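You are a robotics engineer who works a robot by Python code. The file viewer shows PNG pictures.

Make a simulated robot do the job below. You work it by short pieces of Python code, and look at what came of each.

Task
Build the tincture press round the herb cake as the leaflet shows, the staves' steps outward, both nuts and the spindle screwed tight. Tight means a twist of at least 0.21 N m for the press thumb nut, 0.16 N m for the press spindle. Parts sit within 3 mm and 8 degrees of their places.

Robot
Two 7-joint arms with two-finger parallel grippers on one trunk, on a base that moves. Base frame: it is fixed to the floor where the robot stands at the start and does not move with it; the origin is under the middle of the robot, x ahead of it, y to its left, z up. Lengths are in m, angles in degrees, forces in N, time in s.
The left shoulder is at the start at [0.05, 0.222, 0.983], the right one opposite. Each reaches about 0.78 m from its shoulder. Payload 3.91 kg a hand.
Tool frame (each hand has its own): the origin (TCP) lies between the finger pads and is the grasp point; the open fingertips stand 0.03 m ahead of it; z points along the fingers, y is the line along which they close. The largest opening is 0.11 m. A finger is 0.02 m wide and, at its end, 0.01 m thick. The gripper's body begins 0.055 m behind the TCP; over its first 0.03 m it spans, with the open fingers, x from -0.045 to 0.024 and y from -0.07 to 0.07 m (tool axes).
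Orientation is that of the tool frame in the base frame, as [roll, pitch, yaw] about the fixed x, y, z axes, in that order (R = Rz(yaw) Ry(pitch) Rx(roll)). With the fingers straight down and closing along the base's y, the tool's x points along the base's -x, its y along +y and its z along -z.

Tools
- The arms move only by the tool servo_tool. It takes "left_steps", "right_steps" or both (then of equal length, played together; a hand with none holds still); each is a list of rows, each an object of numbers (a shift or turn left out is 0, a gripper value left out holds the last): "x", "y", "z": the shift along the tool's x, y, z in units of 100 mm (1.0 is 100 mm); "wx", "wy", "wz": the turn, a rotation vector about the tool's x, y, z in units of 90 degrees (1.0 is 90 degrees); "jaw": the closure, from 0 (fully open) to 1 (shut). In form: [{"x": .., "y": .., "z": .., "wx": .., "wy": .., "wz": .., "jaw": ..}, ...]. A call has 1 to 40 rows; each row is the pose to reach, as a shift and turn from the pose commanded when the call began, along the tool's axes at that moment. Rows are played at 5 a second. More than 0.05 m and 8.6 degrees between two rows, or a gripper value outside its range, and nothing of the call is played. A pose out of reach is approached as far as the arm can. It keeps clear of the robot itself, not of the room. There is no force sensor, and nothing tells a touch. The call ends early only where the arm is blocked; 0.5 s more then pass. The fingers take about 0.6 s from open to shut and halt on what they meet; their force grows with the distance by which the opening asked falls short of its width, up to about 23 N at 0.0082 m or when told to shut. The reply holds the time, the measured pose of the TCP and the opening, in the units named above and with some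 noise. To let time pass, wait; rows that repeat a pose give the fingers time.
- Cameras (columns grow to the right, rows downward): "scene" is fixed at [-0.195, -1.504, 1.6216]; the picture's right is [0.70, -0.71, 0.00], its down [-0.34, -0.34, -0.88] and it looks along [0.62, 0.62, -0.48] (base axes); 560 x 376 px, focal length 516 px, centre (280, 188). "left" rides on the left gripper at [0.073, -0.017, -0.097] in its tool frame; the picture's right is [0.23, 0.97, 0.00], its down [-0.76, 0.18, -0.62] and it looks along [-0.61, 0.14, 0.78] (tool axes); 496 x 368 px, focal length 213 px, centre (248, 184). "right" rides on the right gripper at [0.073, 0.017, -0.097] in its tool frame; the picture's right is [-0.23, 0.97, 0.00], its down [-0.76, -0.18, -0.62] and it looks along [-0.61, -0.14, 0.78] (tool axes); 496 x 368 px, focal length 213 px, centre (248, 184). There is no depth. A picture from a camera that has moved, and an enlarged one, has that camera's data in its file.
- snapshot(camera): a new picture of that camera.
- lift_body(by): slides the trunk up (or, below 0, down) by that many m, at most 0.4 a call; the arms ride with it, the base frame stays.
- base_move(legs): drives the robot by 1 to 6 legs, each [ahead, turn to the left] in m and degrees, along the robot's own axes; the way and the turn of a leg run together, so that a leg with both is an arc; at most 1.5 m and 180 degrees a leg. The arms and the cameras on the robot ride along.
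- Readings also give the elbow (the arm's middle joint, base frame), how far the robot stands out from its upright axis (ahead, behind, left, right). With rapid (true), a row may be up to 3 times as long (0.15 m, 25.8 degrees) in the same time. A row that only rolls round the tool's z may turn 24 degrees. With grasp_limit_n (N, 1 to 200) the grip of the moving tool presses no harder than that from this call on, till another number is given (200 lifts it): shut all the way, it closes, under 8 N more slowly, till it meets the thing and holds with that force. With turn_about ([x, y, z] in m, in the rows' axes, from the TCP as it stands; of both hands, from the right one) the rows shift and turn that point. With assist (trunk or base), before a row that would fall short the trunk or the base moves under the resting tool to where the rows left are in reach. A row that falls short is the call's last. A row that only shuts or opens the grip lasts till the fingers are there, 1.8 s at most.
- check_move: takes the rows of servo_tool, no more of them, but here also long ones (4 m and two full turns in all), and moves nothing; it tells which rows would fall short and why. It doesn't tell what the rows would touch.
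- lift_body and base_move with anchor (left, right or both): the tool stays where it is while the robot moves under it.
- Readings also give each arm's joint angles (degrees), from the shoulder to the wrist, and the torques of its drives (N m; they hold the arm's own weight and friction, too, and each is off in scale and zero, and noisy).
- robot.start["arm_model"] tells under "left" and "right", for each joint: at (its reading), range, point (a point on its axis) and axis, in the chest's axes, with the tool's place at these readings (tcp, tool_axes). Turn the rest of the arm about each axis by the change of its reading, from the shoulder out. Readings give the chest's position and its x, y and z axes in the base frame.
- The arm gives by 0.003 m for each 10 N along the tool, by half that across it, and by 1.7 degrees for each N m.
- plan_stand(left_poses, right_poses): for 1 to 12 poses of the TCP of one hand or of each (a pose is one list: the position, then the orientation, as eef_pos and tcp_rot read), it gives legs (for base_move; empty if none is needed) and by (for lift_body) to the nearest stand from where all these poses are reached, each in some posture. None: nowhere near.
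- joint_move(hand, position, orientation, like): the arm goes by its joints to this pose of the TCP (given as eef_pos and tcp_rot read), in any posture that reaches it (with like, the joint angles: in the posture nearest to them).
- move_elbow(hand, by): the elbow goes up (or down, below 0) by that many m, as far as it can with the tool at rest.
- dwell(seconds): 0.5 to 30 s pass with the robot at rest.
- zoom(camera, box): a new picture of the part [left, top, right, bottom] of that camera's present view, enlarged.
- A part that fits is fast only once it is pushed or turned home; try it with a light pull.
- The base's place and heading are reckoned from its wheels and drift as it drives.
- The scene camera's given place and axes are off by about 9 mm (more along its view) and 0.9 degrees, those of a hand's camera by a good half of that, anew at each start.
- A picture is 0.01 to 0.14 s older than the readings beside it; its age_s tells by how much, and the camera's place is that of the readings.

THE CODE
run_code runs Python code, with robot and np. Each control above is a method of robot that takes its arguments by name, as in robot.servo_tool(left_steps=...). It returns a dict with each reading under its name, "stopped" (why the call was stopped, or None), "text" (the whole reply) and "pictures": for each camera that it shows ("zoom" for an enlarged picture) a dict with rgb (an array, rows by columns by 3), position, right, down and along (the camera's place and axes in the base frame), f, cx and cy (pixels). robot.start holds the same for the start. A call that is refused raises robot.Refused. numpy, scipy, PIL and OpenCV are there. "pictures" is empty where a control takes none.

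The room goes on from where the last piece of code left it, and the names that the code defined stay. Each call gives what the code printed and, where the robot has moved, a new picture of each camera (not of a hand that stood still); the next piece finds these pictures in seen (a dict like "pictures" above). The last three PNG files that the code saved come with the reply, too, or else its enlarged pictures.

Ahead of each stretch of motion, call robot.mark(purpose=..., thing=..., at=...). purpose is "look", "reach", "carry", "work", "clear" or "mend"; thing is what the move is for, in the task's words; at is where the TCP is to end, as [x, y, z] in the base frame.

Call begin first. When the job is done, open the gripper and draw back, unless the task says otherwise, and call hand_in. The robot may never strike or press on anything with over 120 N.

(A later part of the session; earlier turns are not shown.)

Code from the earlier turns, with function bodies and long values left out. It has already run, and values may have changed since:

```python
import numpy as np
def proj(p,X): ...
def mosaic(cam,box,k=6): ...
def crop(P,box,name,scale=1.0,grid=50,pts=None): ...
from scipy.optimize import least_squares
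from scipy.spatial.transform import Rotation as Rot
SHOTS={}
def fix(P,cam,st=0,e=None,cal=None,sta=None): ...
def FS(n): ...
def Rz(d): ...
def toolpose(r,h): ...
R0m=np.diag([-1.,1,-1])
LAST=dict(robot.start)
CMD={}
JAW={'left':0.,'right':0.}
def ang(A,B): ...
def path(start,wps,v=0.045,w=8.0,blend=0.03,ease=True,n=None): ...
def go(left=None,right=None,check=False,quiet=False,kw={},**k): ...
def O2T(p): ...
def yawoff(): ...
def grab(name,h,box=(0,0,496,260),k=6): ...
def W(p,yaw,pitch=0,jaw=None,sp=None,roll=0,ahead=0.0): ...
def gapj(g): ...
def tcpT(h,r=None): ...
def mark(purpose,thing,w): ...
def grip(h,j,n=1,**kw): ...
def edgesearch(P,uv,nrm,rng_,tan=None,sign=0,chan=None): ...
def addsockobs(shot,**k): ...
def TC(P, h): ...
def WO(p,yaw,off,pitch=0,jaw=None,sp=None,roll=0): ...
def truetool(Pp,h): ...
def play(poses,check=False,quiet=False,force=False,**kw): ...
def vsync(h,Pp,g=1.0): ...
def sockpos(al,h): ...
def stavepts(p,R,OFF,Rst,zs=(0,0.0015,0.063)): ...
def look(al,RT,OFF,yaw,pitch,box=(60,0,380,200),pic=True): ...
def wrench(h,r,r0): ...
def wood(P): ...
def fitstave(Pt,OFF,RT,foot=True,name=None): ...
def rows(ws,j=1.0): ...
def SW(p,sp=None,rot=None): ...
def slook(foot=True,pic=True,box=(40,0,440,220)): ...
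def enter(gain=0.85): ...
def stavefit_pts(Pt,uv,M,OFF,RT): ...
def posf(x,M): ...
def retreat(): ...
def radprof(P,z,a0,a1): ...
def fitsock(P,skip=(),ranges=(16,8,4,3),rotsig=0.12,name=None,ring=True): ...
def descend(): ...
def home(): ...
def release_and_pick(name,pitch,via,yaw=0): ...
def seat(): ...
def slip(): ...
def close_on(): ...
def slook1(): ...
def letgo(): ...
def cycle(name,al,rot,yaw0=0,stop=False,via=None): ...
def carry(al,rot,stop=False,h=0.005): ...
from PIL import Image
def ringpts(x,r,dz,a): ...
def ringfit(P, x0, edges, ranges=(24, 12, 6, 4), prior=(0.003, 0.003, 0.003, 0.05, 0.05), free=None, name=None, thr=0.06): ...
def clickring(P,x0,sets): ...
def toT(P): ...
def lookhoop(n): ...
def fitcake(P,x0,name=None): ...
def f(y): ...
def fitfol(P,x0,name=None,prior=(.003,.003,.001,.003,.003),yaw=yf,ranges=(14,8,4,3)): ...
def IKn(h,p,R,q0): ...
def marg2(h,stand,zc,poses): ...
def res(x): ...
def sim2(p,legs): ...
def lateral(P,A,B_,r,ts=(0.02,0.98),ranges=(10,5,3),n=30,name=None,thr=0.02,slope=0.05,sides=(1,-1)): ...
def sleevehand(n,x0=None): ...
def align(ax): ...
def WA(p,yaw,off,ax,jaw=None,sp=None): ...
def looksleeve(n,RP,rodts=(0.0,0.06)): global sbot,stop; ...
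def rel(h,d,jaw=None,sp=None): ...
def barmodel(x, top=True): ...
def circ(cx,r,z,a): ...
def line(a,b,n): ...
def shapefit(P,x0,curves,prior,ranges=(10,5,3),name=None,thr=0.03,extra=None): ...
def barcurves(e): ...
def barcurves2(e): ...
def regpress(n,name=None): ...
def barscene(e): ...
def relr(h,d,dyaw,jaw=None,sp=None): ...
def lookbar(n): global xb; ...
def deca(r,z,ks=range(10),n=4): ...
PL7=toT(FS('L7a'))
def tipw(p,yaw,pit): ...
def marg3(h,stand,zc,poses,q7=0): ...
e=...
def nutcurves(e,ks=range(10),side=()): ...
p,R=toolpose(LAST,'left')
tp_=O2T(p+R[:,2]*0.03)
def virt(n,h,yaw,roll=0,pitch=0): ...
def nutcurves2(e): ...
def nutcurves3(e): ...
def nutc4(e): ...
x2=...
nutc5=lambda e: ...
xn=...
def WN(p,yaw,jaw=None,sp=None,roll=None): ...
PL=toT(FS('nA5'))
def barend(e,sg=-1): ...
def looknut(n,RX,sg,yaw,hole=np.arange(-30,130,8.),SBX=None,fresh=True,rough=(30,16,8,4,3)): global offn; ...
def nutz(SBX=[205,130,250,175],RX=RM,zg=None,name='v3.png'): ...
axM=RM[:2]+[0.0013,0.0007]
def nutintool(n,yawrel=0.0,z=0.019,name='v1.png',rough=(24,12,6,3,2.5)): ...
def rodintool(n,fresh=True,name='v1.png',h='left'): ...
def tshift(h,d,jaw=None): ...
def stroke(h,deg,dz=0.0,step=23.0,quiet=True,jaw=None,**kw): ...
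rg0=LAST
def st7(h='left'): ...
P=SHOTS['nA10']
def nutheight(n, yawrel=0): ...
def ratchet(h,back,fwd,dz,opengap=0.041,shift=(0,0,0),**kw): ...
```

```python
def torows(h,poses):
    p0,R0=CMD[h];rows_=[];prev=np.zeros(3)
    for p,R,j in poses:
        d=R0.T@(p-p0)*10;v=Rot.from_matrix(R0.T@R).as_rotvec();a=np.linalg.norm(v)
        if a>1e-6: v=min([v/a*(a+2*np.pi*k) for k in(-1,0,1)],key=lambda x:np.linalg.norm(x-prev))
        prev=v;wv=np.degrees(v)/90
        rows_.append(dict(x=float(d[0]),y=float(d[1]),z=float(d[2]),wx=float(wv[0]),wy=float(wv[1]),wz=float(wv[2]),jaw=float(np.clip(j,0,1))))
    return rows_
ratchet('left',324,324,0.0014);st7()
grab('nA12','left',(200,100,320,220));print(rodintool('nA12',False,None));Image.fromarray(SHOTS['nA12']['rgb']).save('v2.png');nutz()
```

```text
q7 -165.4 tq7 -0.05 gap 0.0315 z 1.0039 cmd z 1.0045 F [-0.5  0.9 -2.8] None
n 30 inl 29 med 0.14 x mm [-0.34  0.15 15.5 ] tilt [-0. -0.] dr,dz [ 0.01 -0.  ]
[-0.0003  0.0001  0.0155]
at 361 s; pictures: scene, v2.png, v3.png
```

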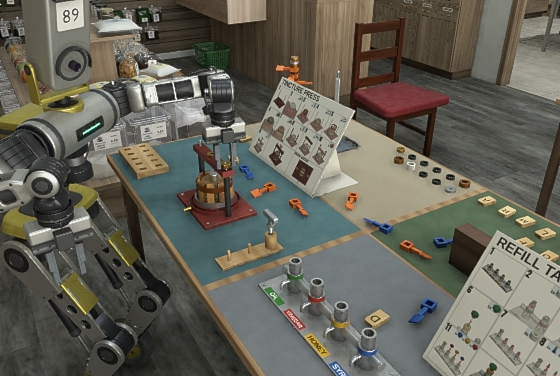

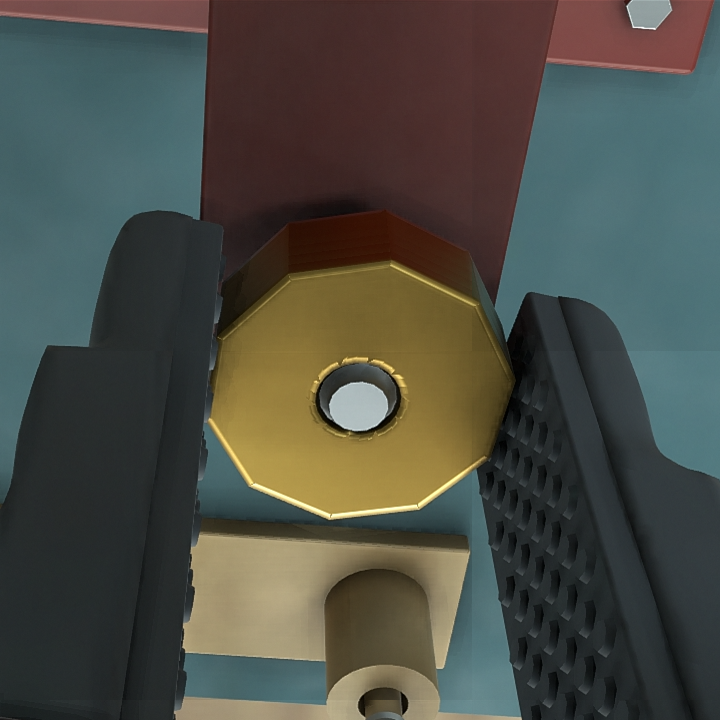

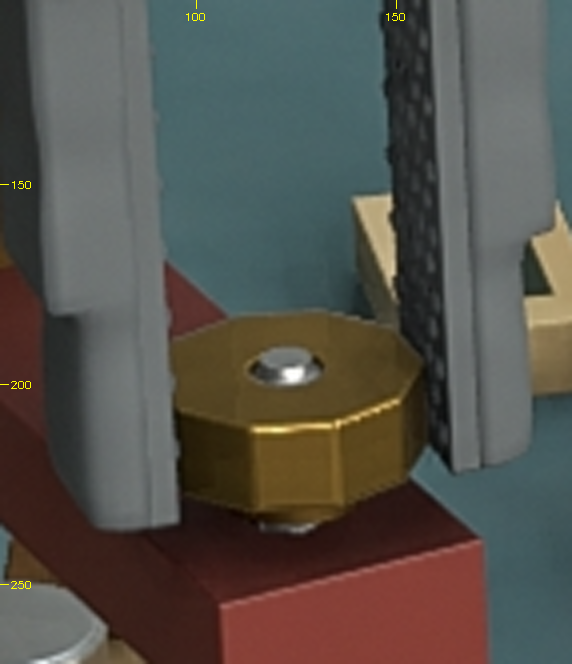

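```python
ratchet('left',324,252,0.0011);st7()
if abs(LAST['left_joint torques'][6])<0.12:
    stroke('left',72,0.0003);st7()
grab('nA13','left',(200,100,320,220));print(rodintool('nA13',False,None));Image.fromarray(SHOTS['nA13']['rgb']).save('v2.png');nutz()
```

```text
q7 -93.3 tq7 -0.02 gap 0.0315 z 1.002 cmd z 1.0034 F [-3.1 -1.1  0.2] None
q7 -165.1 tq7 -0.02 gap 0.0313 z 1.0011 cmd z 1.0031 F [-0.7  1.  -0.3] None
n 30 inl 28 med 0.11 x mm [ 1.12 -0.01 12.7 ] tilt [-0.  0.] dr,dz [-0.04 -0.  ]
[ 0.0011 -0.      0.0127]
at 370 s; pictures: scene, v2.png, v3.png
```

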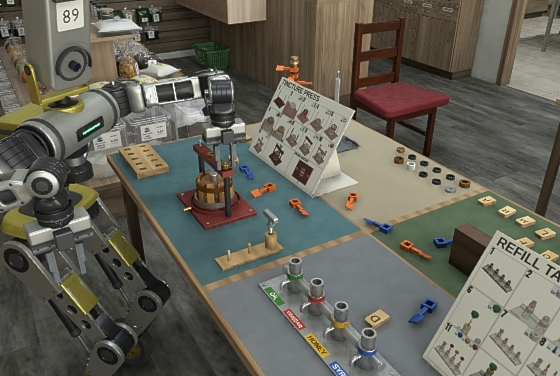

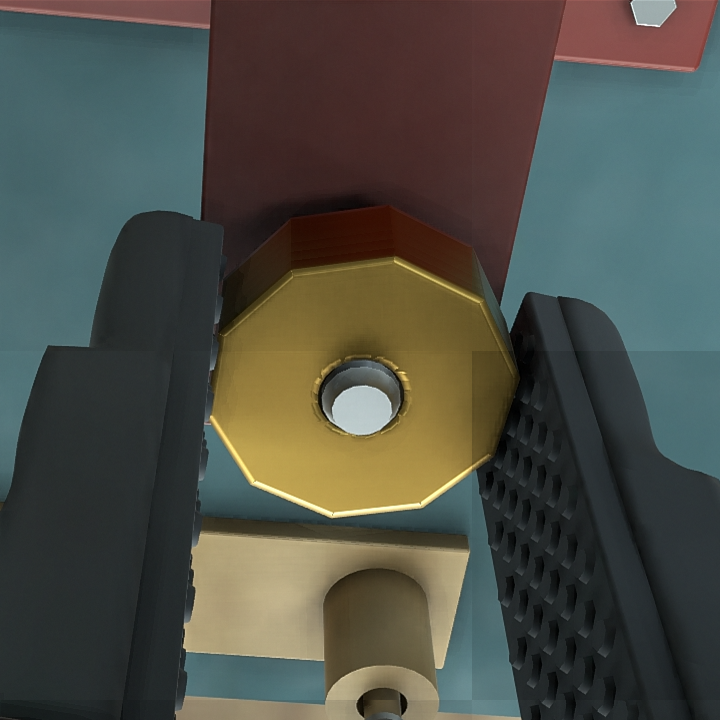

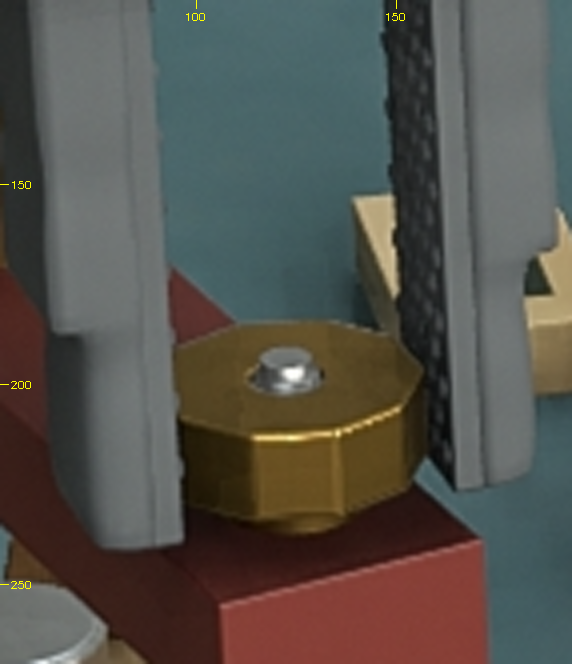

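```python
ratchet('left',324,72,0.0,shift=(0,0,0.0012),grasp_limit_n=16);st7()
def cmdq7(h):
    p,R=toolpose(LAST,h);return np.degrees(Rot.from_matrix(R.T@CMD[h][1]).as_rotvec())[2]
tot=72
while tot<320 and abs(LAST['left_joint torques'][6])<0.12:
    stroke('left',20,0.0);tot+=20;print(tot,'lag',round(cmdq7('left'),2),end=' ');st7()
grab('nA14','left',(200,100,320,220));Image.fromarray(SHOTS['nA14']['rgb']).save('v2.png');nutz()
```

```text
q7 85.2 tq7 -0.08 gap 0.0303 z 1.0022 cmd z 1.0043 F [ 2.2 -1.9 -2.1] None
92 lag -0.25 q7 65.5 tq7 -0.07 gap 0.0303 z 1.0021 cmd z 1.0043 F [ 2.3 -1.7 -2.7] None
112 lag -0.35 q7 45.6 tq7 -0.04 gap 0.0302 z 1.002 cmd z 1.0043 F [ 2.5 -1.4 -2.7] None
132 lag -0.35 q7 25.8 tq7 -0.04 gap 0.0302 z 1.0031 cmd z 1.0043 F [ 1.1 -4.2 -2.1] None
152 lag -0.35 q7 5.8 tq7 -0.05 gap 0.0302 z 1.003 cmd z 1.0043 F [ 0.5 -4.  -2.4] None
172 lag -0.15 q7 -13.9 tq7 -0.05 gap 0.0302 z 1.0029 cmd z 1.0043 F [ 1.3 -3.7 -0. ] None
192 lag 0.05 q7 -33.6 tq7 -0.02 gap 0.0302 z 1.0028 cmd z 1.0043 F [-1.6 -2.6 -0.6] None
212 lag 0.25 q7 -53.3 tq7 0.05 gap 0.0302 z 1.0027 cmd z 1.0043 F [-1.1 -0.2 -0.1] None
232 lag 0.15 q7 -73.2 tq7 -0.09 gap 0.0302 z 1.0026 cmd z 1.0043 F [-2.4  2.1 -0.6] None
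252 lag -0.05 q7 -93.5 tq7 -0.07 gap 0.0302 z 1.0025 cmd z 1.0043 F [-2.7  2.3 -2.3] None
272 lag 0.15 q7 -113.1 tq7 -0.05 gap 0.0302 z 1.0035 cmd z 1.0043 F [-1.9  4.8 -0.3] None
292 lag -0.25 q7 -133.3 tq7 -0.05 gap 0.0302 z 1.0034 cmd z 1.0043 F [-2.1  4.1 -0.2] None
312 lag -0.05 q7 -153.2 tq7 -0.06 gap 0.0302 z 1.0033 cmd z 1.0043 F [ 0.   3.2 -0.5] None
332 lag 0.25 q7 -172.4 tq7 -0.03 gap 0.0301 z 1.0029 cmd z 1.0043 F [0.3 3.1 0.4] None
at 385 s; pictures: scene, left, v2.png, v3.png
```

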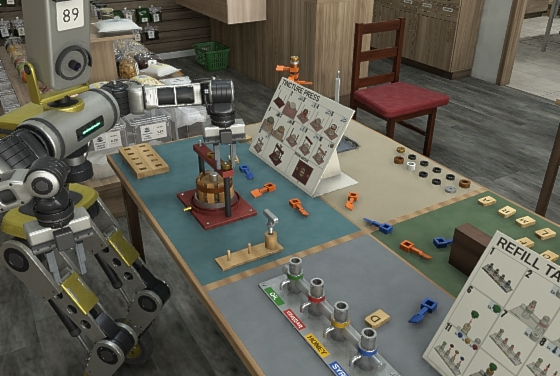

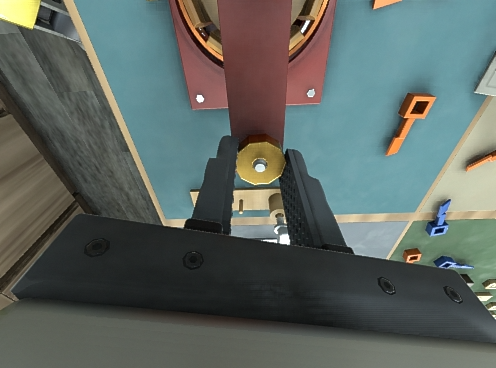

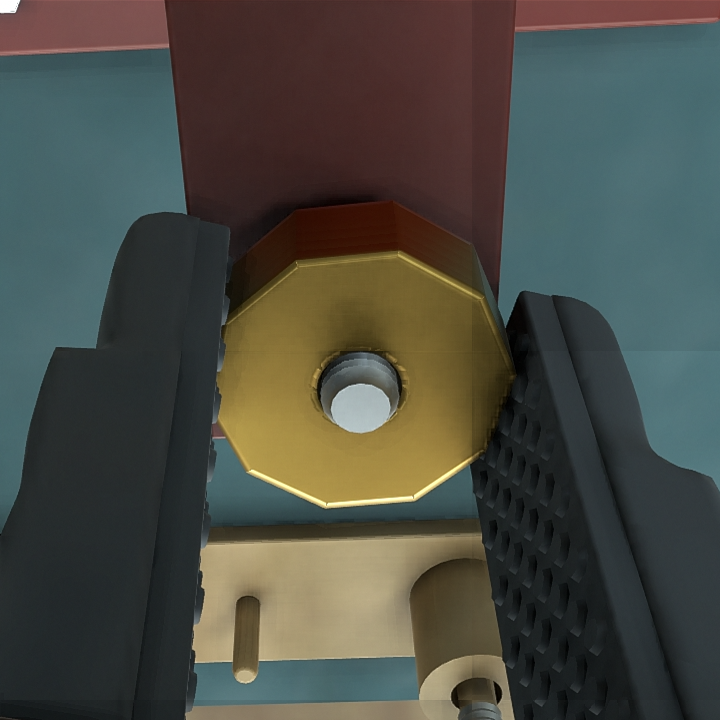

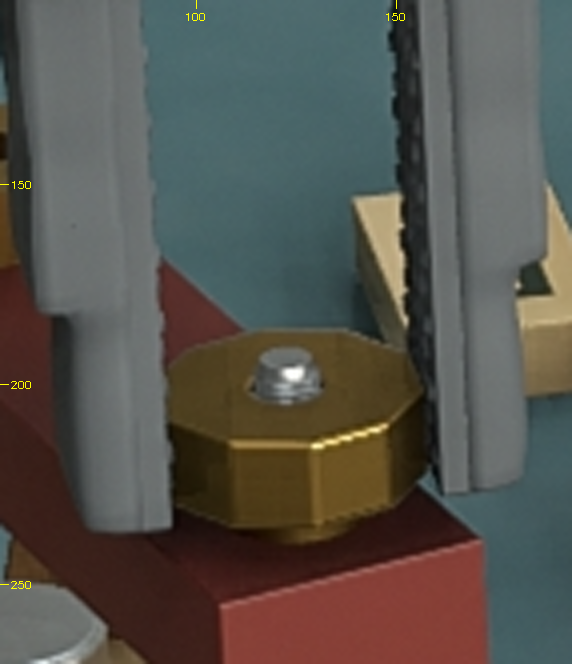

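```python
ratchet('left',324,90,0.0,shift=(0,0,-0.0003),grasp_limit_n=13);tot=90;print(tot,'lag',round(cmdq7('left'),2),end=' ');st7()
while tot<300 and abs(LAST['left_joint torques'][6])<0.12:
    stroke('left',40,0.0);tot+=40;print(tot,'lag',round(cmdq7('left'),2),end=' ');st7()
grab('nA15','left',(200,100,320,220));Image.fromarray(SHOTS['nA15']['rgb']).save('v2.png');nutz()
```

```text
90 lag -0.35 q7 59.4 tq7 -0.02 gap 0.0292 z 1.0022 cmd z 1.004 F [ 2.1 -2.3 -2.5] None
130 lag -0.05 q7 19.8 tq7 -0.08 gap 0.0292 z 1.0021 cmd z 1.004 F [-0.8 -2.6 -1.3] None
170 lag 0.35 q7 -19.6 tq7 -0.19 gap 0.0308 z 1.0026 cmd z 1.004 F [-0.8 -0.3  0.4] None
at 393 s; pictures: scene, left, v2.png, v3.png
```

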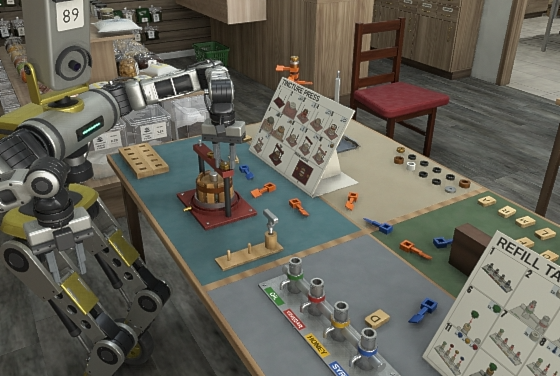

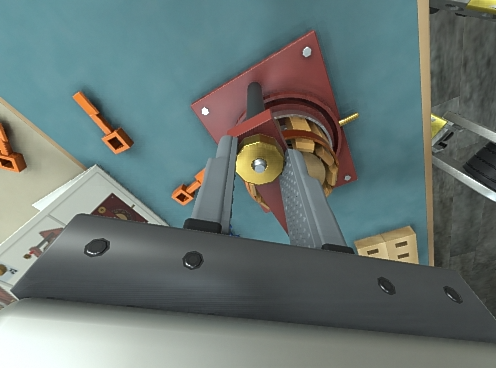

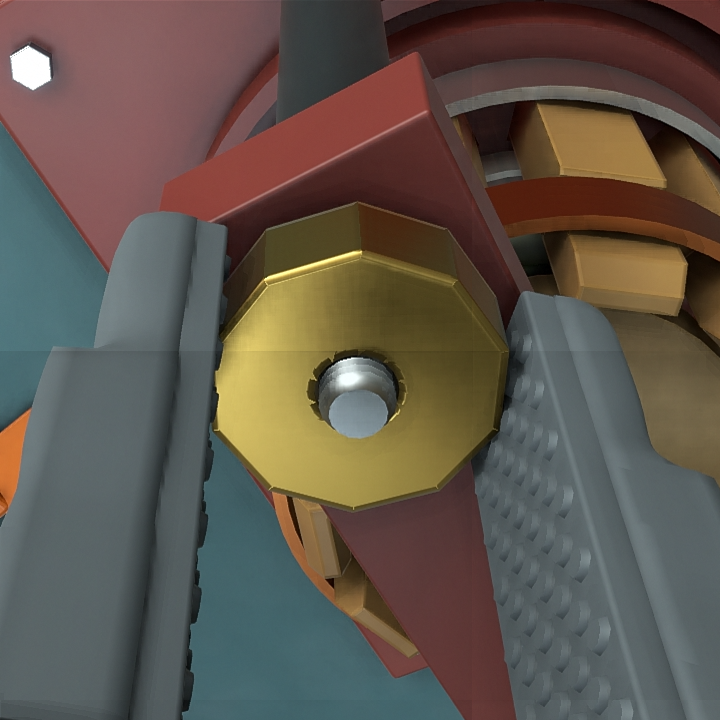

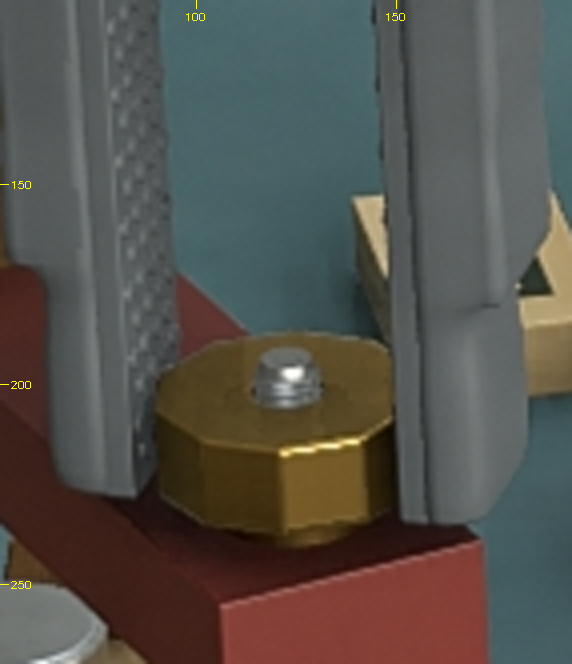

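```python
def tq7(h='left',n=12):
    v=[robot.snapshot(camera=h).get(h+'_joint torques') for i in range(n)]
    return None if v[0] is None else (np.mean([x[6] for x in v]).round(3),np.std([x[6] for x in v]).round(3))
print(tq7())
def nutturn(n):
    grab(n,'left',(200,100,320,220));Pv,_=virt(n,'left',-90,0);z=tcpT('left')[2]-0.9835;best=[]
    for a0 in range(-18,18,2):
        X=barmodel([0,0.0003,-z,a0,0,0])(np.vstack(deca(0.0151,-0.0002,[6,7,8,9],6)));Tn=np.vstack([np.gradient(c,axis=0) for c in np.split(X,4)])
        uv=proj(Pv,X);tn=proj(Pv,X+Tn*0.01)-uv;tn/=np.linalg.norm(tn,axis=1)[:,None];nr=np.stack([-tn[:,1],tn[:,0]],1)
        off,st,_=edgesearch(Pv,uv,nr,12);o=off.reshape(4,6);best.append((np.abs(np.diff(o,axis=1)).mean(),a0))
    Image.fromarray(SHOTS[n]['rgb']).save('v2.png');return min(best)[1]
print('flats vs pads',nutturn('nA16'))
grip('left',1.0,grasp_limit_n=200,quiet=True);st7()
stroke('left',20,0.0);st7();print('lag',round(cmdq7('left'),2),tq7(),'flats vs pads',nutturn('nA17'))
```

```text
None
flats vs pads 14
q7 -19.6 tq7 -0.28 gap 0.0302 z 1.0026 cmd z 1.004 F [-0.2 -0.2 -0.5] None
q7 -39.7 tq7 -0.09 gap 0.0312 z 1.0029 cmd z 1.004 F [-0.7  0.  -0.2] None
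lag 0.15 None flats vs pads -4
at 394 s; pictures: scene, left, v2.png
```

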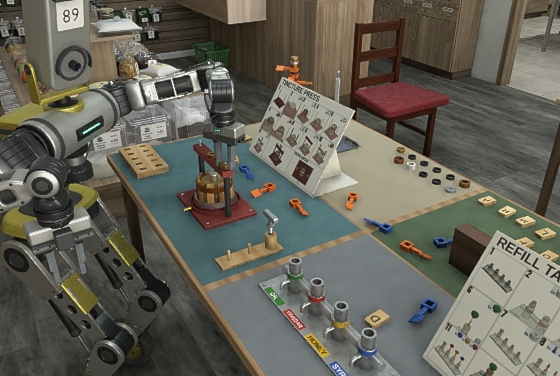

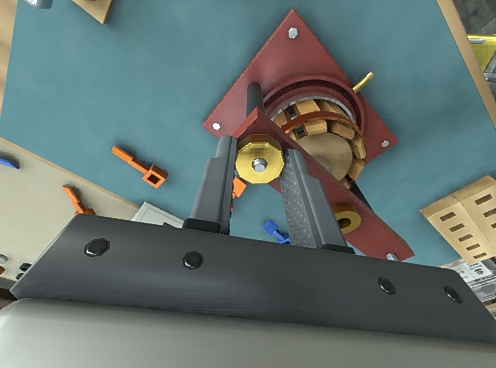

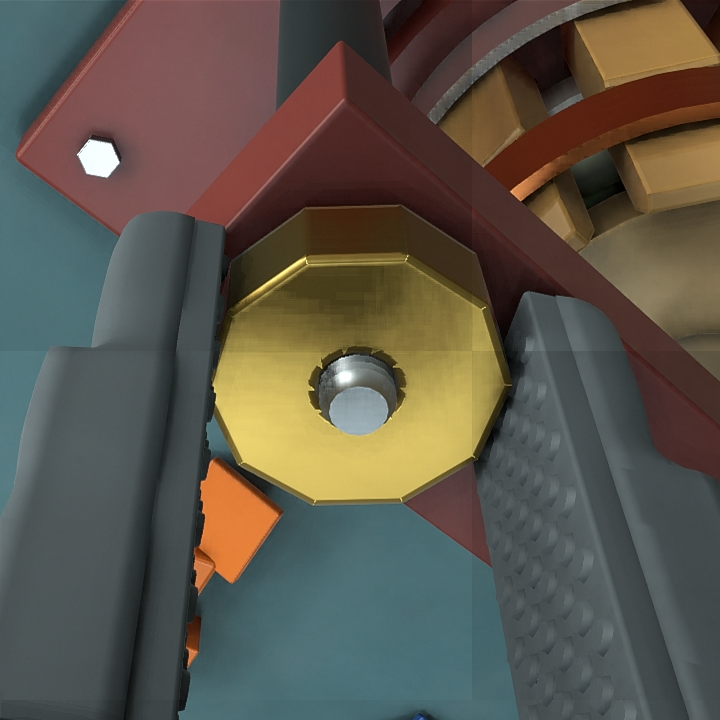

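```python
for k,dg in enumerate((10,5)):
    stroke('left',dg,0.0,step=5.01);st7();print('lag',round(cmdq7('left'),2),'flats vs pads',nutturn('nA18'))
```

```text
q7 -49.7 tq7 -0.07 gap 0.0303 z 1.0029 cmd z 1.004 F [-0.7 -0.1 -0.6] None
lag 0.15 flats vs pads 6
q7 -54.8 tq7 0.1 gap 0.0289 z 1.0029 cmd z 1.004 F [-0.1 -0.3 -0.3] None
lag -0.15 flats vs pads 12
at 396 s; pictures: scene, left, v2.png
```

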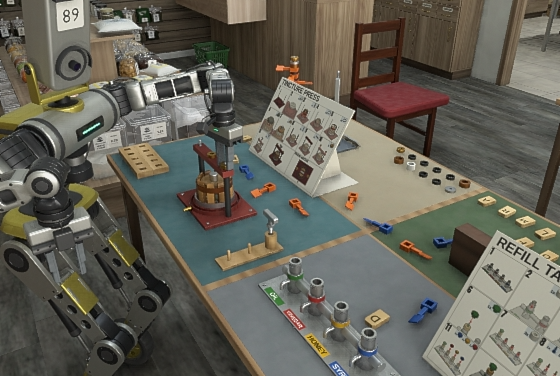

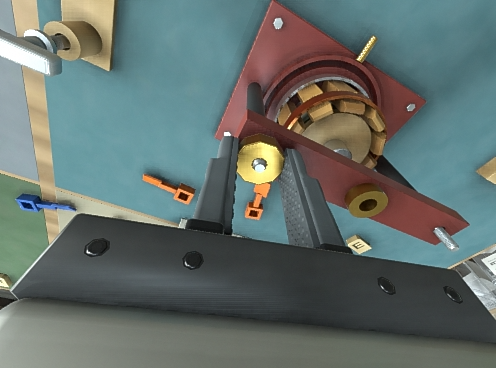

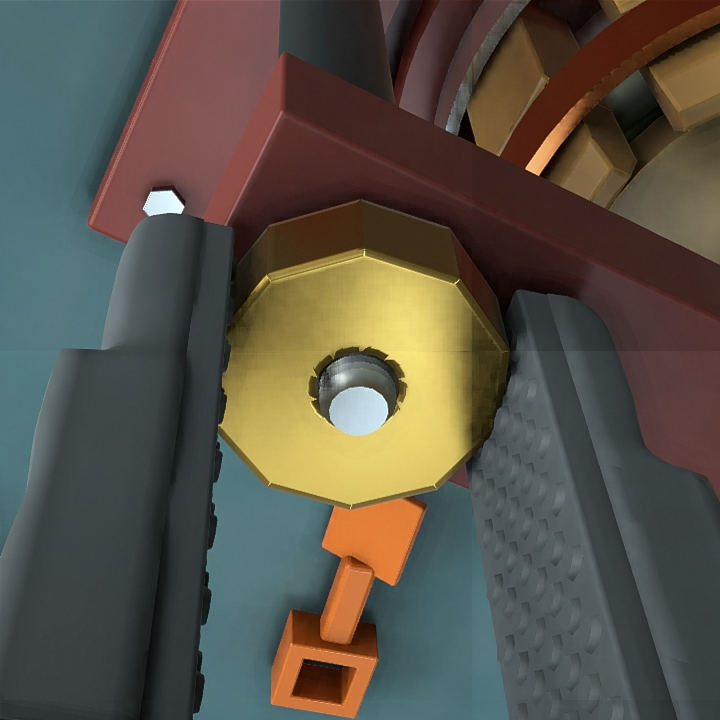

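```python
for k in range(6):
    stroke('left',5,0.0,step=5.01);st7();m_=nutturn('nA18');print('   lag',round(cmdq7('left'),2),'flats vs pads',m_)
    if LAST['left_joint torques'][6]<-0.33 or LAST['left_finger_gap']>0.0306: break
```

```text
q7 -58.5 tq7 -0.51 gap 0.029 z 1.003 cmd z 1.004 F [-2.5  1.8 -0.4] None
   lag 0.95 flats vs pads 14
at 396 s; pictures: scene, left, v2.png
```

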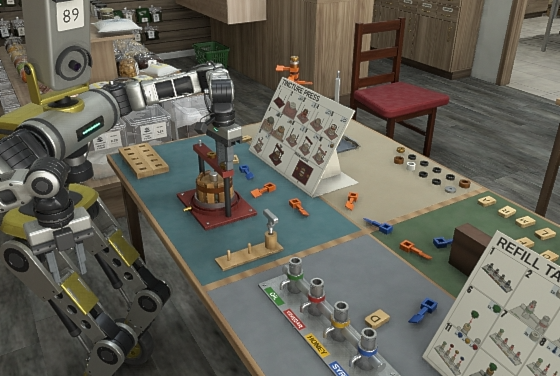

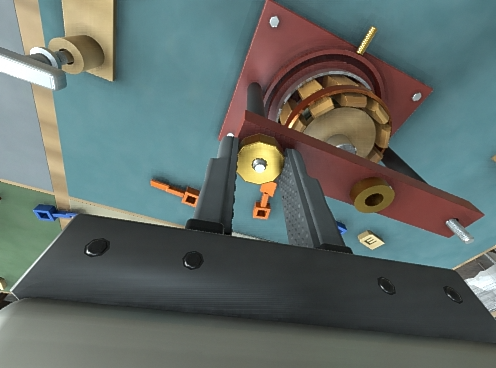

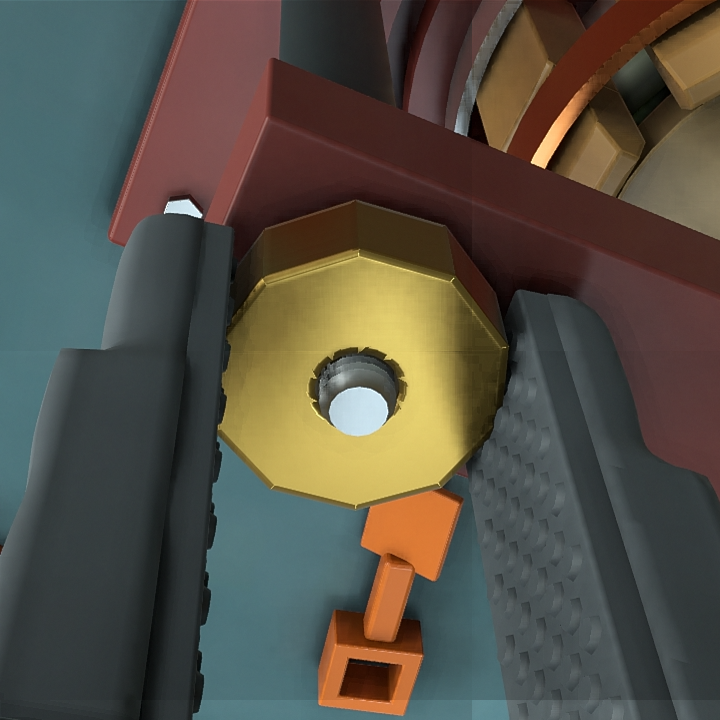

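```python
mark('clear','thumb nut',W([0,-0.092,1.04],10))
grip('left',gapj(0.046));st7()
grab('nA19','left',(200,100,320,220));Image.fromarray(SHOTS['nA19']['rgb']).save('v2.png')
S=mosaic('scene',[240,65,365,205],6);PSc=toT(fix(S,'scene'));crop(PSc,[0,0,750,840],'v1.png',1.4)
```

```text
left pos [ 0.7488 -0.4254  1.003 ] err mm [ 0.7  1.2 -1. ] rot err [-0.1   0.01 -0.05] gap 0.0462 
   q [99.7, 33.4, -84.7, 97.7, -80.5, 99.3, -59.5] tq [12.27, 0.02, 5.89, -0.74, 0.0, 0.01, -0.05] elb [0.8918, -0.1794, 1.1437]
t 396.8 stopped None base [0.413, -0.1135, -58.5] chest [0.415, -0.1134, 1.0972] out [0.501, 0.293, 0.431, 0.578]
q7 -59.5 tq7 -0.05 gap 0.0462 z 1.003 cmd z 1.004 F [-0.2 -0.  -0.7] None
at 397 s; pictures: scene, left, v2.png, v1.png
```

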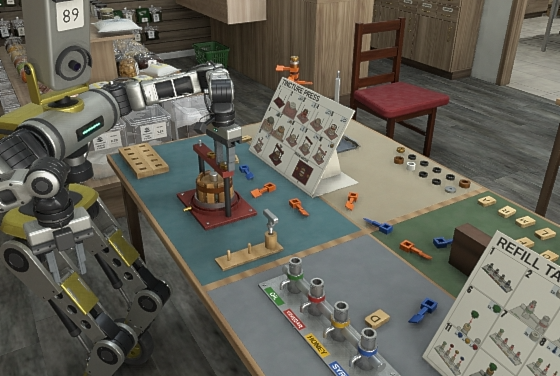

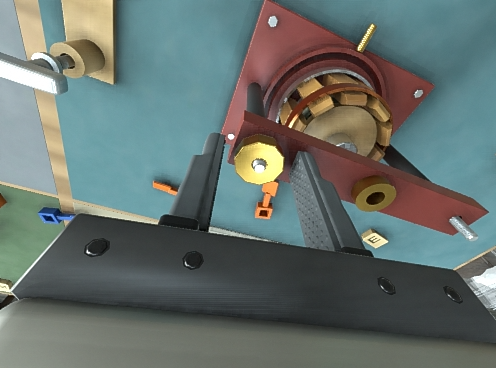

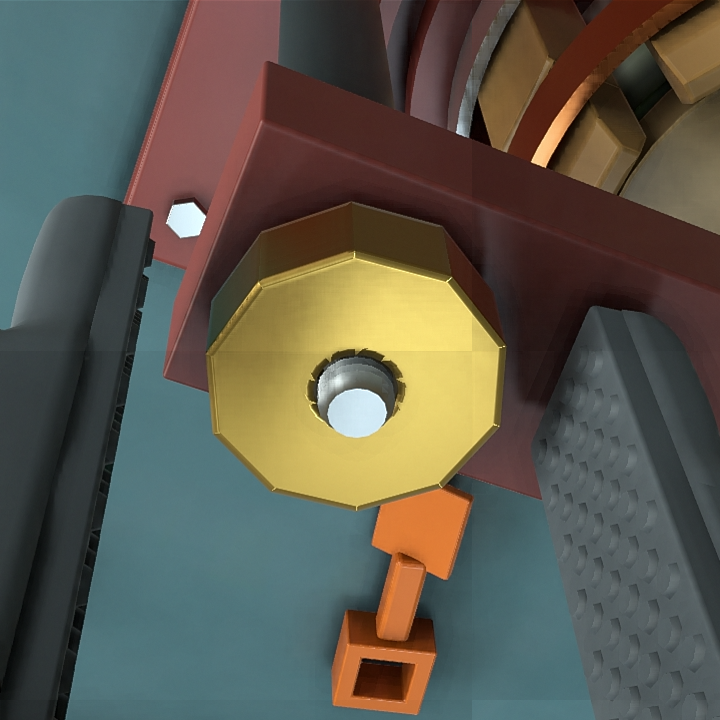

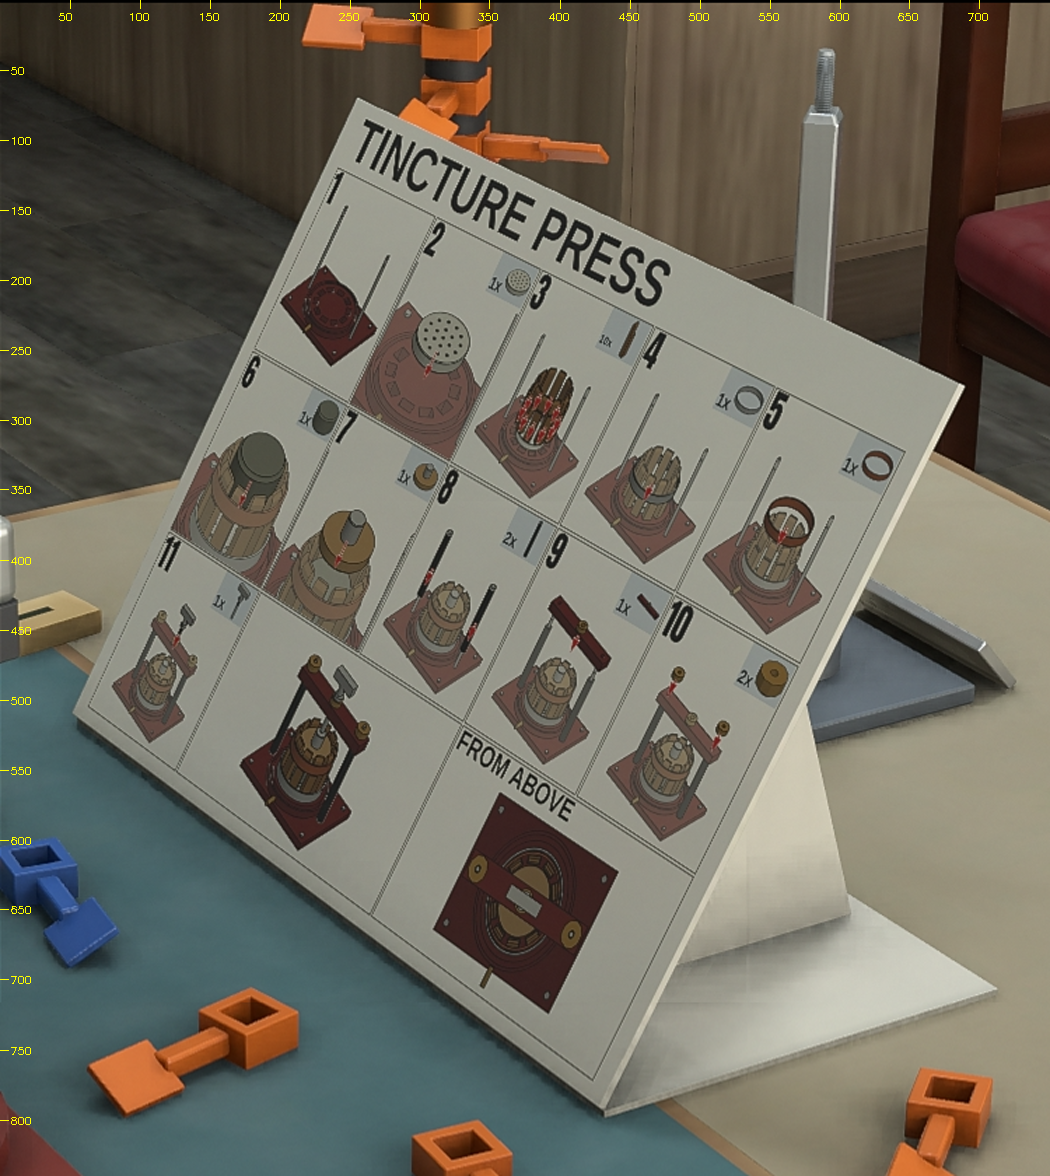

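```python
cs=np.array([(73,714),(357,97),(960,383),(603,1108)])/1.4
def corners(x):
    e=Rz(x[3])@[0,-1,0];f=Rz(x[3])@[np.sin(np.radians(x[4])),0,np.cos(np.radians(x[4]))];c=np.array(x[:3]);return np.array([c,c+f*x[6],c+f*x[6]+e*x[5],c+e*x[5]])
s=least_squares(lambda x:np.r_[(proj(PSc,corners(x))-cs).ravel(),(proj(PL7,corners(x)[0])-e[0])*0.5],[0.277,0.309,0.804,0,28,0.42,0.3],x_scale=[1e-3]*3+[.3,.3,1e-3,1e-3]);print(np.round(corners(s.x),4),s.x,np.round(s.fun,1))
nB=np.array([0.4065,0.3797,0.8165]);yB=280.7;rB=9.5
ycur=Rot.from_matrix(Rz(-yawoff())@CMD['left'][1]@R0m.T).as_euler('xyz',degrees=True)[2];print(ycur)
def pathroll(h,wps,rollmax=22.0,**k): return path((*CMD[h],JAW[h]),wps,**k)
wl1=[W(np.r_[axM,1.035],ycur,sp=0.02),W([0.01,-0.07,1.05],ycur+25),W([0.06,0.10,1.055],ycur+110),W([0.14,0.30,1.0],ycur+200)]
wl2=[W([0.27,0.42,0.92],yB-20,roll=4,ahead=0.03),W([nB[0]-0.015,nB[1]+0.012,0.865],yB,roll=rB,ahead=0.03,sp=0.035),W([nB[0],nB[1],0.838],yB,roll=rB,ahead=0.03,sp=0.014)]
pa=path((*CMD['left'],JAW['left']),wl1+wl2+[W([nB[0],nB[1],0.8075],yB,roll=rB,ahead=0.03)]);print(len(pa))
print(robot.check_move(left_steps=torows('left',pa[::2]+[pa[-1]]))['text'])
```

```text
[[ 0.2755  0.3088  0.8053]
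 [ 0.4245  0.3114  1.0661]
 [ 0.4317 -0.1091  1.0661]
 [ 0.2827 -0.1116  0.8053]] [ 0.2755  0.3088  0.8053  0.9781 29.7466  0.4205  0.3004] [ 0.2  0.2 -0.5  0.2  0.4 -0.2 -0.4  0.   0.1  0.3]
8.00000000000002
42
every row is in reach
at 397 s; pictures: scene
```

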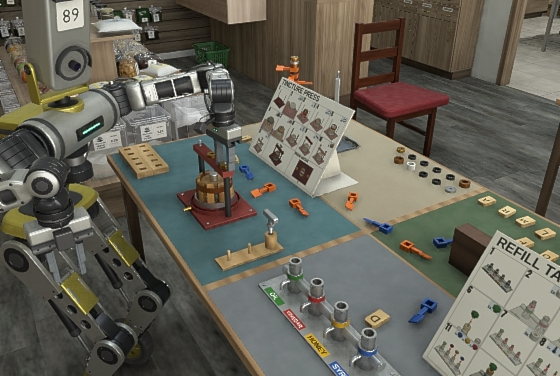

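```python
wl1=[W(np.r_[axM,1.035],ycur,sp=0.02),W([0.008,-0.075,1.05],ycur+20),W([0.05,0.08,1.055],ycur+120),W([0.12,0.27,1.01],ycur+222),W([0.17,0.34,0.975],ycur+238)]
wl2=[W([0.28,0.42,0.915],yB-10,roll=5,ahead=0.03),W([nB[0]-0.015,nB[1]+0.012,0.865],yB,roll=rB,ahead=0.03,sp=0.03),W([nB[0],nB[1],0.838],yB,roll=rB,ahead=0.03,sp=0.014)]
pa=path((*CMD['left'],JAW['left']),wl1+wl2,w=15);print(len(pa),[round(ang(a[1],b[1]),1) for a,b in zip(pa,pa[1:])])
mark('reach','thumb nut',W([nB[0],nB[1],0.8075],yB,roll=rB,ahead=0.03))
play({'left':pa})
P=grab('nB1','left',(190,50,330,190));PL=toT(FS('nB1'))
xn=shapefit(PL,[*nB,10.7,0,0],nutc5,[.005,.005,.0003,3,.0005,.0005],ranges=(30,16,8,4,3),name='v1.png',thr=0.04)
p,R=toolpose(LAST,'left');tp_=O2T(p+R[:,2]*0.03);print(tp_,xn[:3]-tp_)
S=mosaic('scene',[235,60,315,150],6);Image.fromarray(S['rgb']).resize((800,900),Image.BICUBIC).save('v3.png')
```

```text
29 [np.float64(0.0), np.float64(14.9), np.float64(15.0), np.float64(15.0), np.float64(15.0), np.float64(15.0), np.float64(15.0), np.float64(15.0), np.float64(15.0), np.float64(15.0), np.float64(15.0), np.float64(15.0), np.float64(15.0), np.float64(15.0), np.float64(15.0), np.float64(13.7), np.float64(7.7), np.float64(7.8), np.float64(8.2), np.float64(8.2), np.float64(8.0), np.float64(2.7), np.float64(2.7), np.float64(2.7), np.float64(2.7), np.float64(0.2), np.float64(0.0), np.float64(0.0)]
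Traceback (most recent call last):
  File "code182", line 5, in <module>
    play({'left':pa})
    ~~~~^^^^^^^^^^^^^
  File "code56", line 11, in play
    return _play(poses,False,quiet,**kw)
  File "code18", line 53, in play
    r=robot.servo_tool(**{h+'_steps':torows(h,poses[h][i:i+40]) for h in poses},**kw)
Refused: row 3 steps farther than a row can; nothing moved
at 397 s; pictures: scene
```

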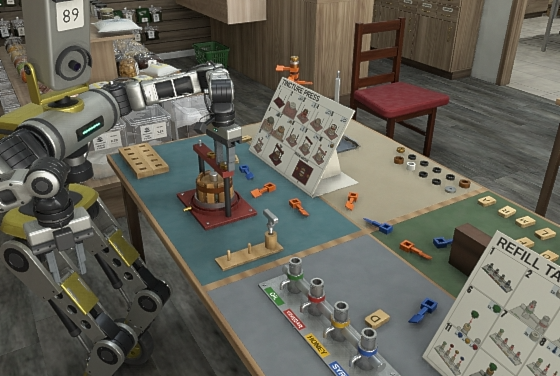

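```python
wl1=[W(np.r_[axM,1.035],ycur+4,sp=0.02),W([0.008,-0.075,1.05],ycur+20),W([0.05,0.08,1.055],ycur+105),W([0.15,0.31,1.0],ycur+200)]
wl2=[W([0.28,0.42,0.92],yB-22,roll=4,ahead=0.03),W([nB[0]-0.015,nB[1]+0.012,0.865],yB,roll=rB,ahead=0.03,sp=0.03),W([nB[0],nB[1],0.838],yB,roll=rB,ahead=0.03,sp=0.014)]
pa=path((*CMD['left'],JAW['left']),wl1+wl2,w=8.3);print(len(pa),max(ang(a[1],b[1]) for a,b in zip(pa,pa[1:])))
play({'left':pa})
P=grab('nB1','left',(190,50,330,190));PL=toT(FS('nB1'))
xn=shapefit(PL,[*nB,10.7,0,0],nutc5,[.005,.005,.0003,3,.0005,.0005],ranges=(30,16,8,4,3),name='v1.png',thr=0.04)
p,R=toolpose(LAST,'left');tp_=O2T(p+R[:,2]*0.03);print(tp_,xn[:3]-tp_)
S=mosaic('scene',[235,60,315,150],6);Image.fromarray(S['rgb']).resize((800,900),Image.BICUBIC).save('v3.png')
```

```text
39 8.265630815482682
left pos [ 1.2352 -0.044   0.8656] err mm [ 0.8  0.6 -2. ] rot err [ 0.2  -0.1  -0.05] gap 0.0462 
   q [80.7, 72.8, -88.2, 31.3, -88.3, 74.8, 106.3] tq [7.66, 2.24, 3.24, -0.51, 0.06, -0.24, -0.02] elb [0.9243, 0.0162, 1.0817]
t 405.0 stopped None base [0.413, -0.1135, -58.4] chest [0.4158, -0.1127, 1.0993] out [0.418, 0.293, 0.785, 0.578]
n 64 inl 59 med 0.36 xyz mm [406.89 381.31 816.73] yaw 10.73 tilt [0. 0.] shape []
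[0.4072 0.3806 0.836 ] [-0.0003  0.0007 -0.0193]
at 405 s; pictures: scene, left, v1.png, v3.png
```

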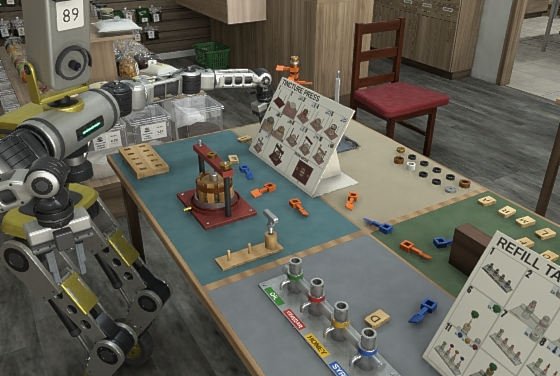

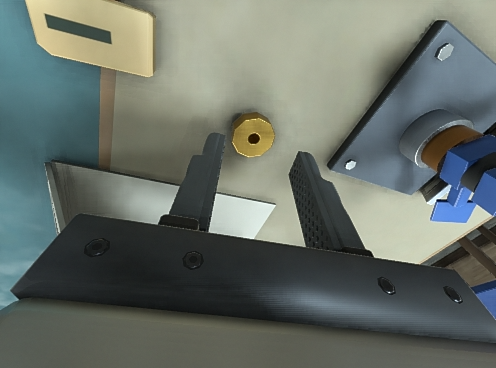

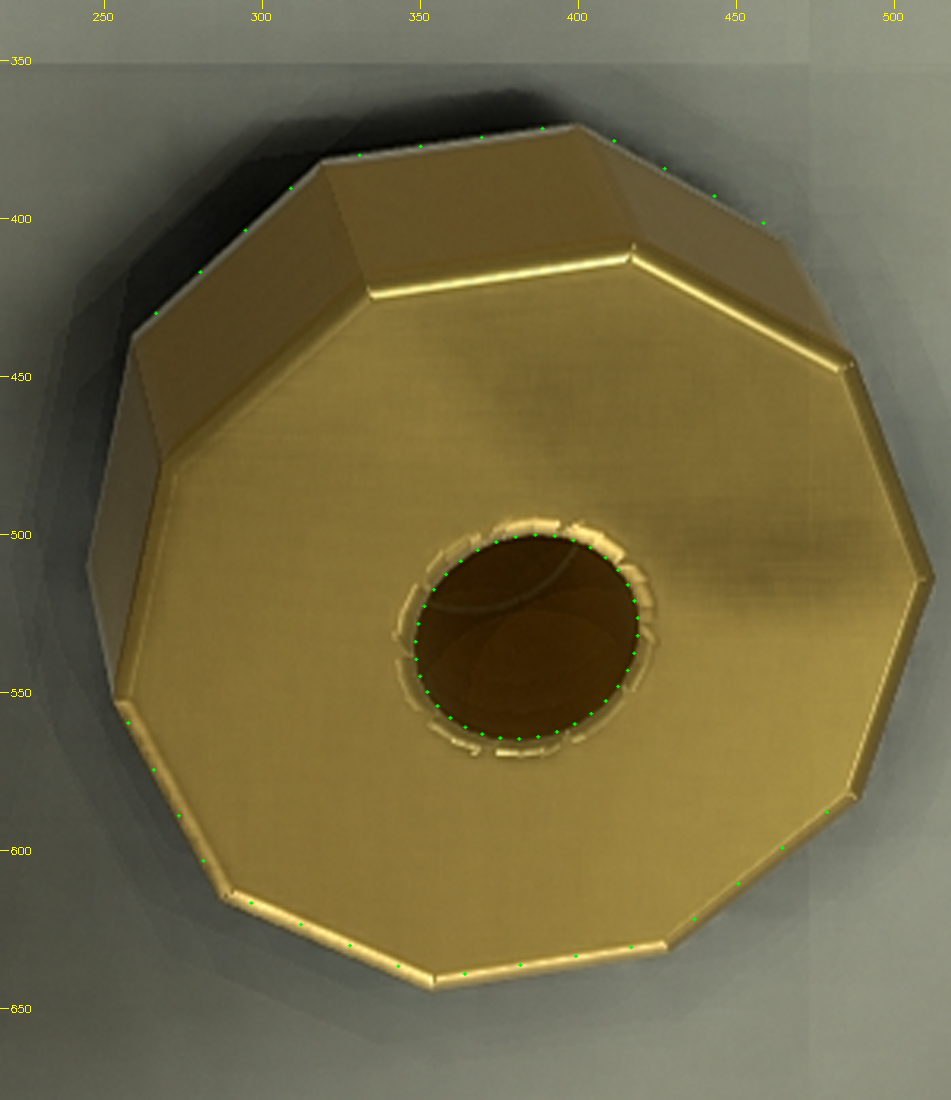

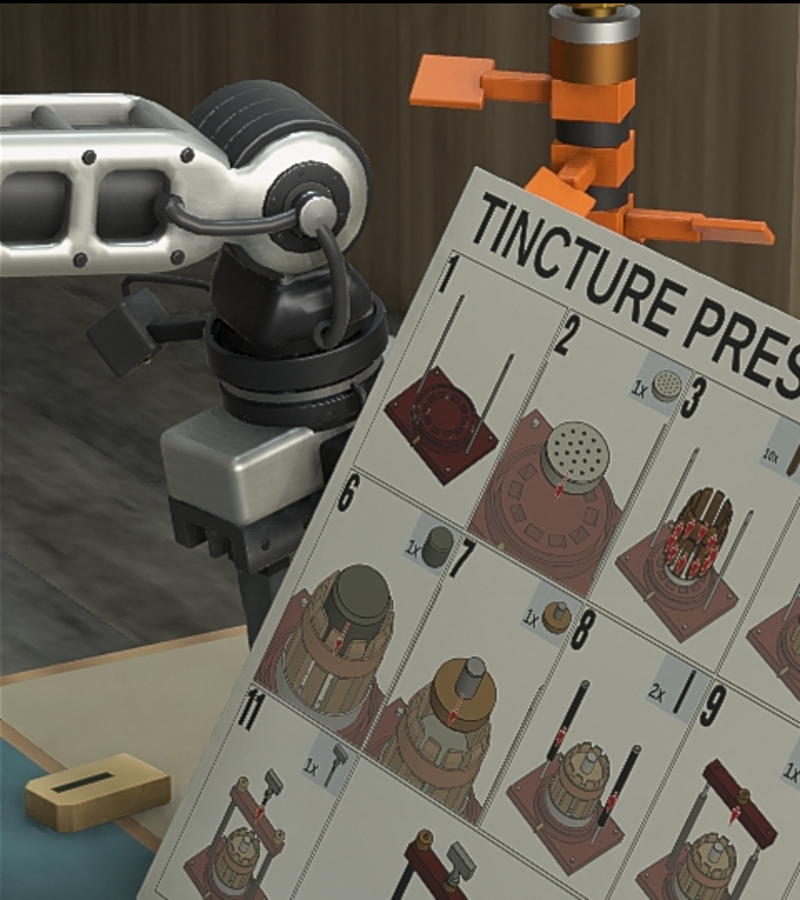

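```python
g=np.array([nB[0]-0.0002,nB[1]+0.0006,0.8083])
go(left=[W(g+[0,0,0.011],yB,roll=rB,ahead=0.03,sp=0.014,jaw=gapj(0.043)),W(g,yB,roll=rB,ahead=0.03,sp=0.006,jaw=gapj(0.039))])
p,R=toolpose(LAST,'left');tp_=O2T(p+R[:,2]*0.03);print(tp_)
grab('nB2','left',(200,100,320,220))
grip('left',1.0,grasp_limit_n=200);assert 0.027<LAST['left_finger_gap']<0.034
mark('carry','thumb nut',W([0,0.092,1.005],222))
go(left=[W(g+[0,0.001,0.015],yB,roll=rB,ahead=0.03,sp=0.012),W(g+[-0.03,0.015,0.06],yB,roll=rB,ahead=0.03,sp=0.03)])
grab('nB3','left',(200,100,320,220));rA=rB
for n,nm in(('nB2','v2.png'),('nB3','v1.png')):
    Pv,Rv=virt(n,'left',-90,rA)
    xn=shapefit(Pv,x2[:6],nutc5,[.002,.002,.002,5,.1,.1],ranges=(20,10,6,3,2.5),name=nm,thr=0.03)
```

```text
left pos [ 1.235  -0.0431  0.8367] err mm [ 0.7  0.9 -1.2] rot err [ 0.3  -0.1  -0.15] gap 0.039 
   q [75.4, 71.7, -87.8, 29.5, -84.8, 71.1, 105.3] tq [8.44, 4.49, 2.91, -0.59, -0.06, -0.12, 0.02] elb [0.9228, 0.0115, 1.0701]
t 406.6 stopped None base [0.413, -0.1135, -58.5] chest [0.4158, -0.1127, 1.0993] out [0.415, 0.293, 0.785, 0.578]
[0.4068 0.3815 0.8071]
left pos [ 1.235  -0.0432  0.8372] err mm [ 0.7  0.8 -0.7] rot err [ 0.2  -0.1  -0.05] gap 0.03 
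   q [75.4, 71.7, -87.8, 29.5, -84.8, 71.1, 105.3] tq [7.63, 4.08, 2.66, -0.53, -0.05, -0.04, 0.03] elb [0.9237, 0.0152, 1.0736]
t 407.2 stopped None base [0.413, -0.1135, -58.5] chest [0.4157, -0.1128, 1.0994] out [0.415, 0.293, 0.785, 0.578]
left pos [ 1.207  -0.0221  0.8967] err mm [-0.9  1.3 -1.2] rot err [ 0.3  -0.1  -0.15] gap 0.0299 
   q [83.8, 85.5, -86.0, 51.9, -93.2, 79.2, 114.4] tq [6.01, 1.47, 4.8, -0.34, 0.0, -0.08, -0.02] elb [0.9059, 0.0775, 1.092]
t 408.6 stopped None base [0.413, -0.1135, -58.5] chest [0.4158, -0.1127, 1.0993] out [0.383, 0.293, 0.772, 0.578]
n 64 inl 63 med 0.22 xyz mm [  5.37   0.42 -20.05] yaw 0.3 tilt [-0.48  0.34] shape []
n 64 inl 63 med 0.5 xyz mm [  4.23   0.16 -21.51] yaw -4.96 tilt [-3.93 -0.01] shape []
at 409 s; pictures: scene, left, v2.png, v1.png
```

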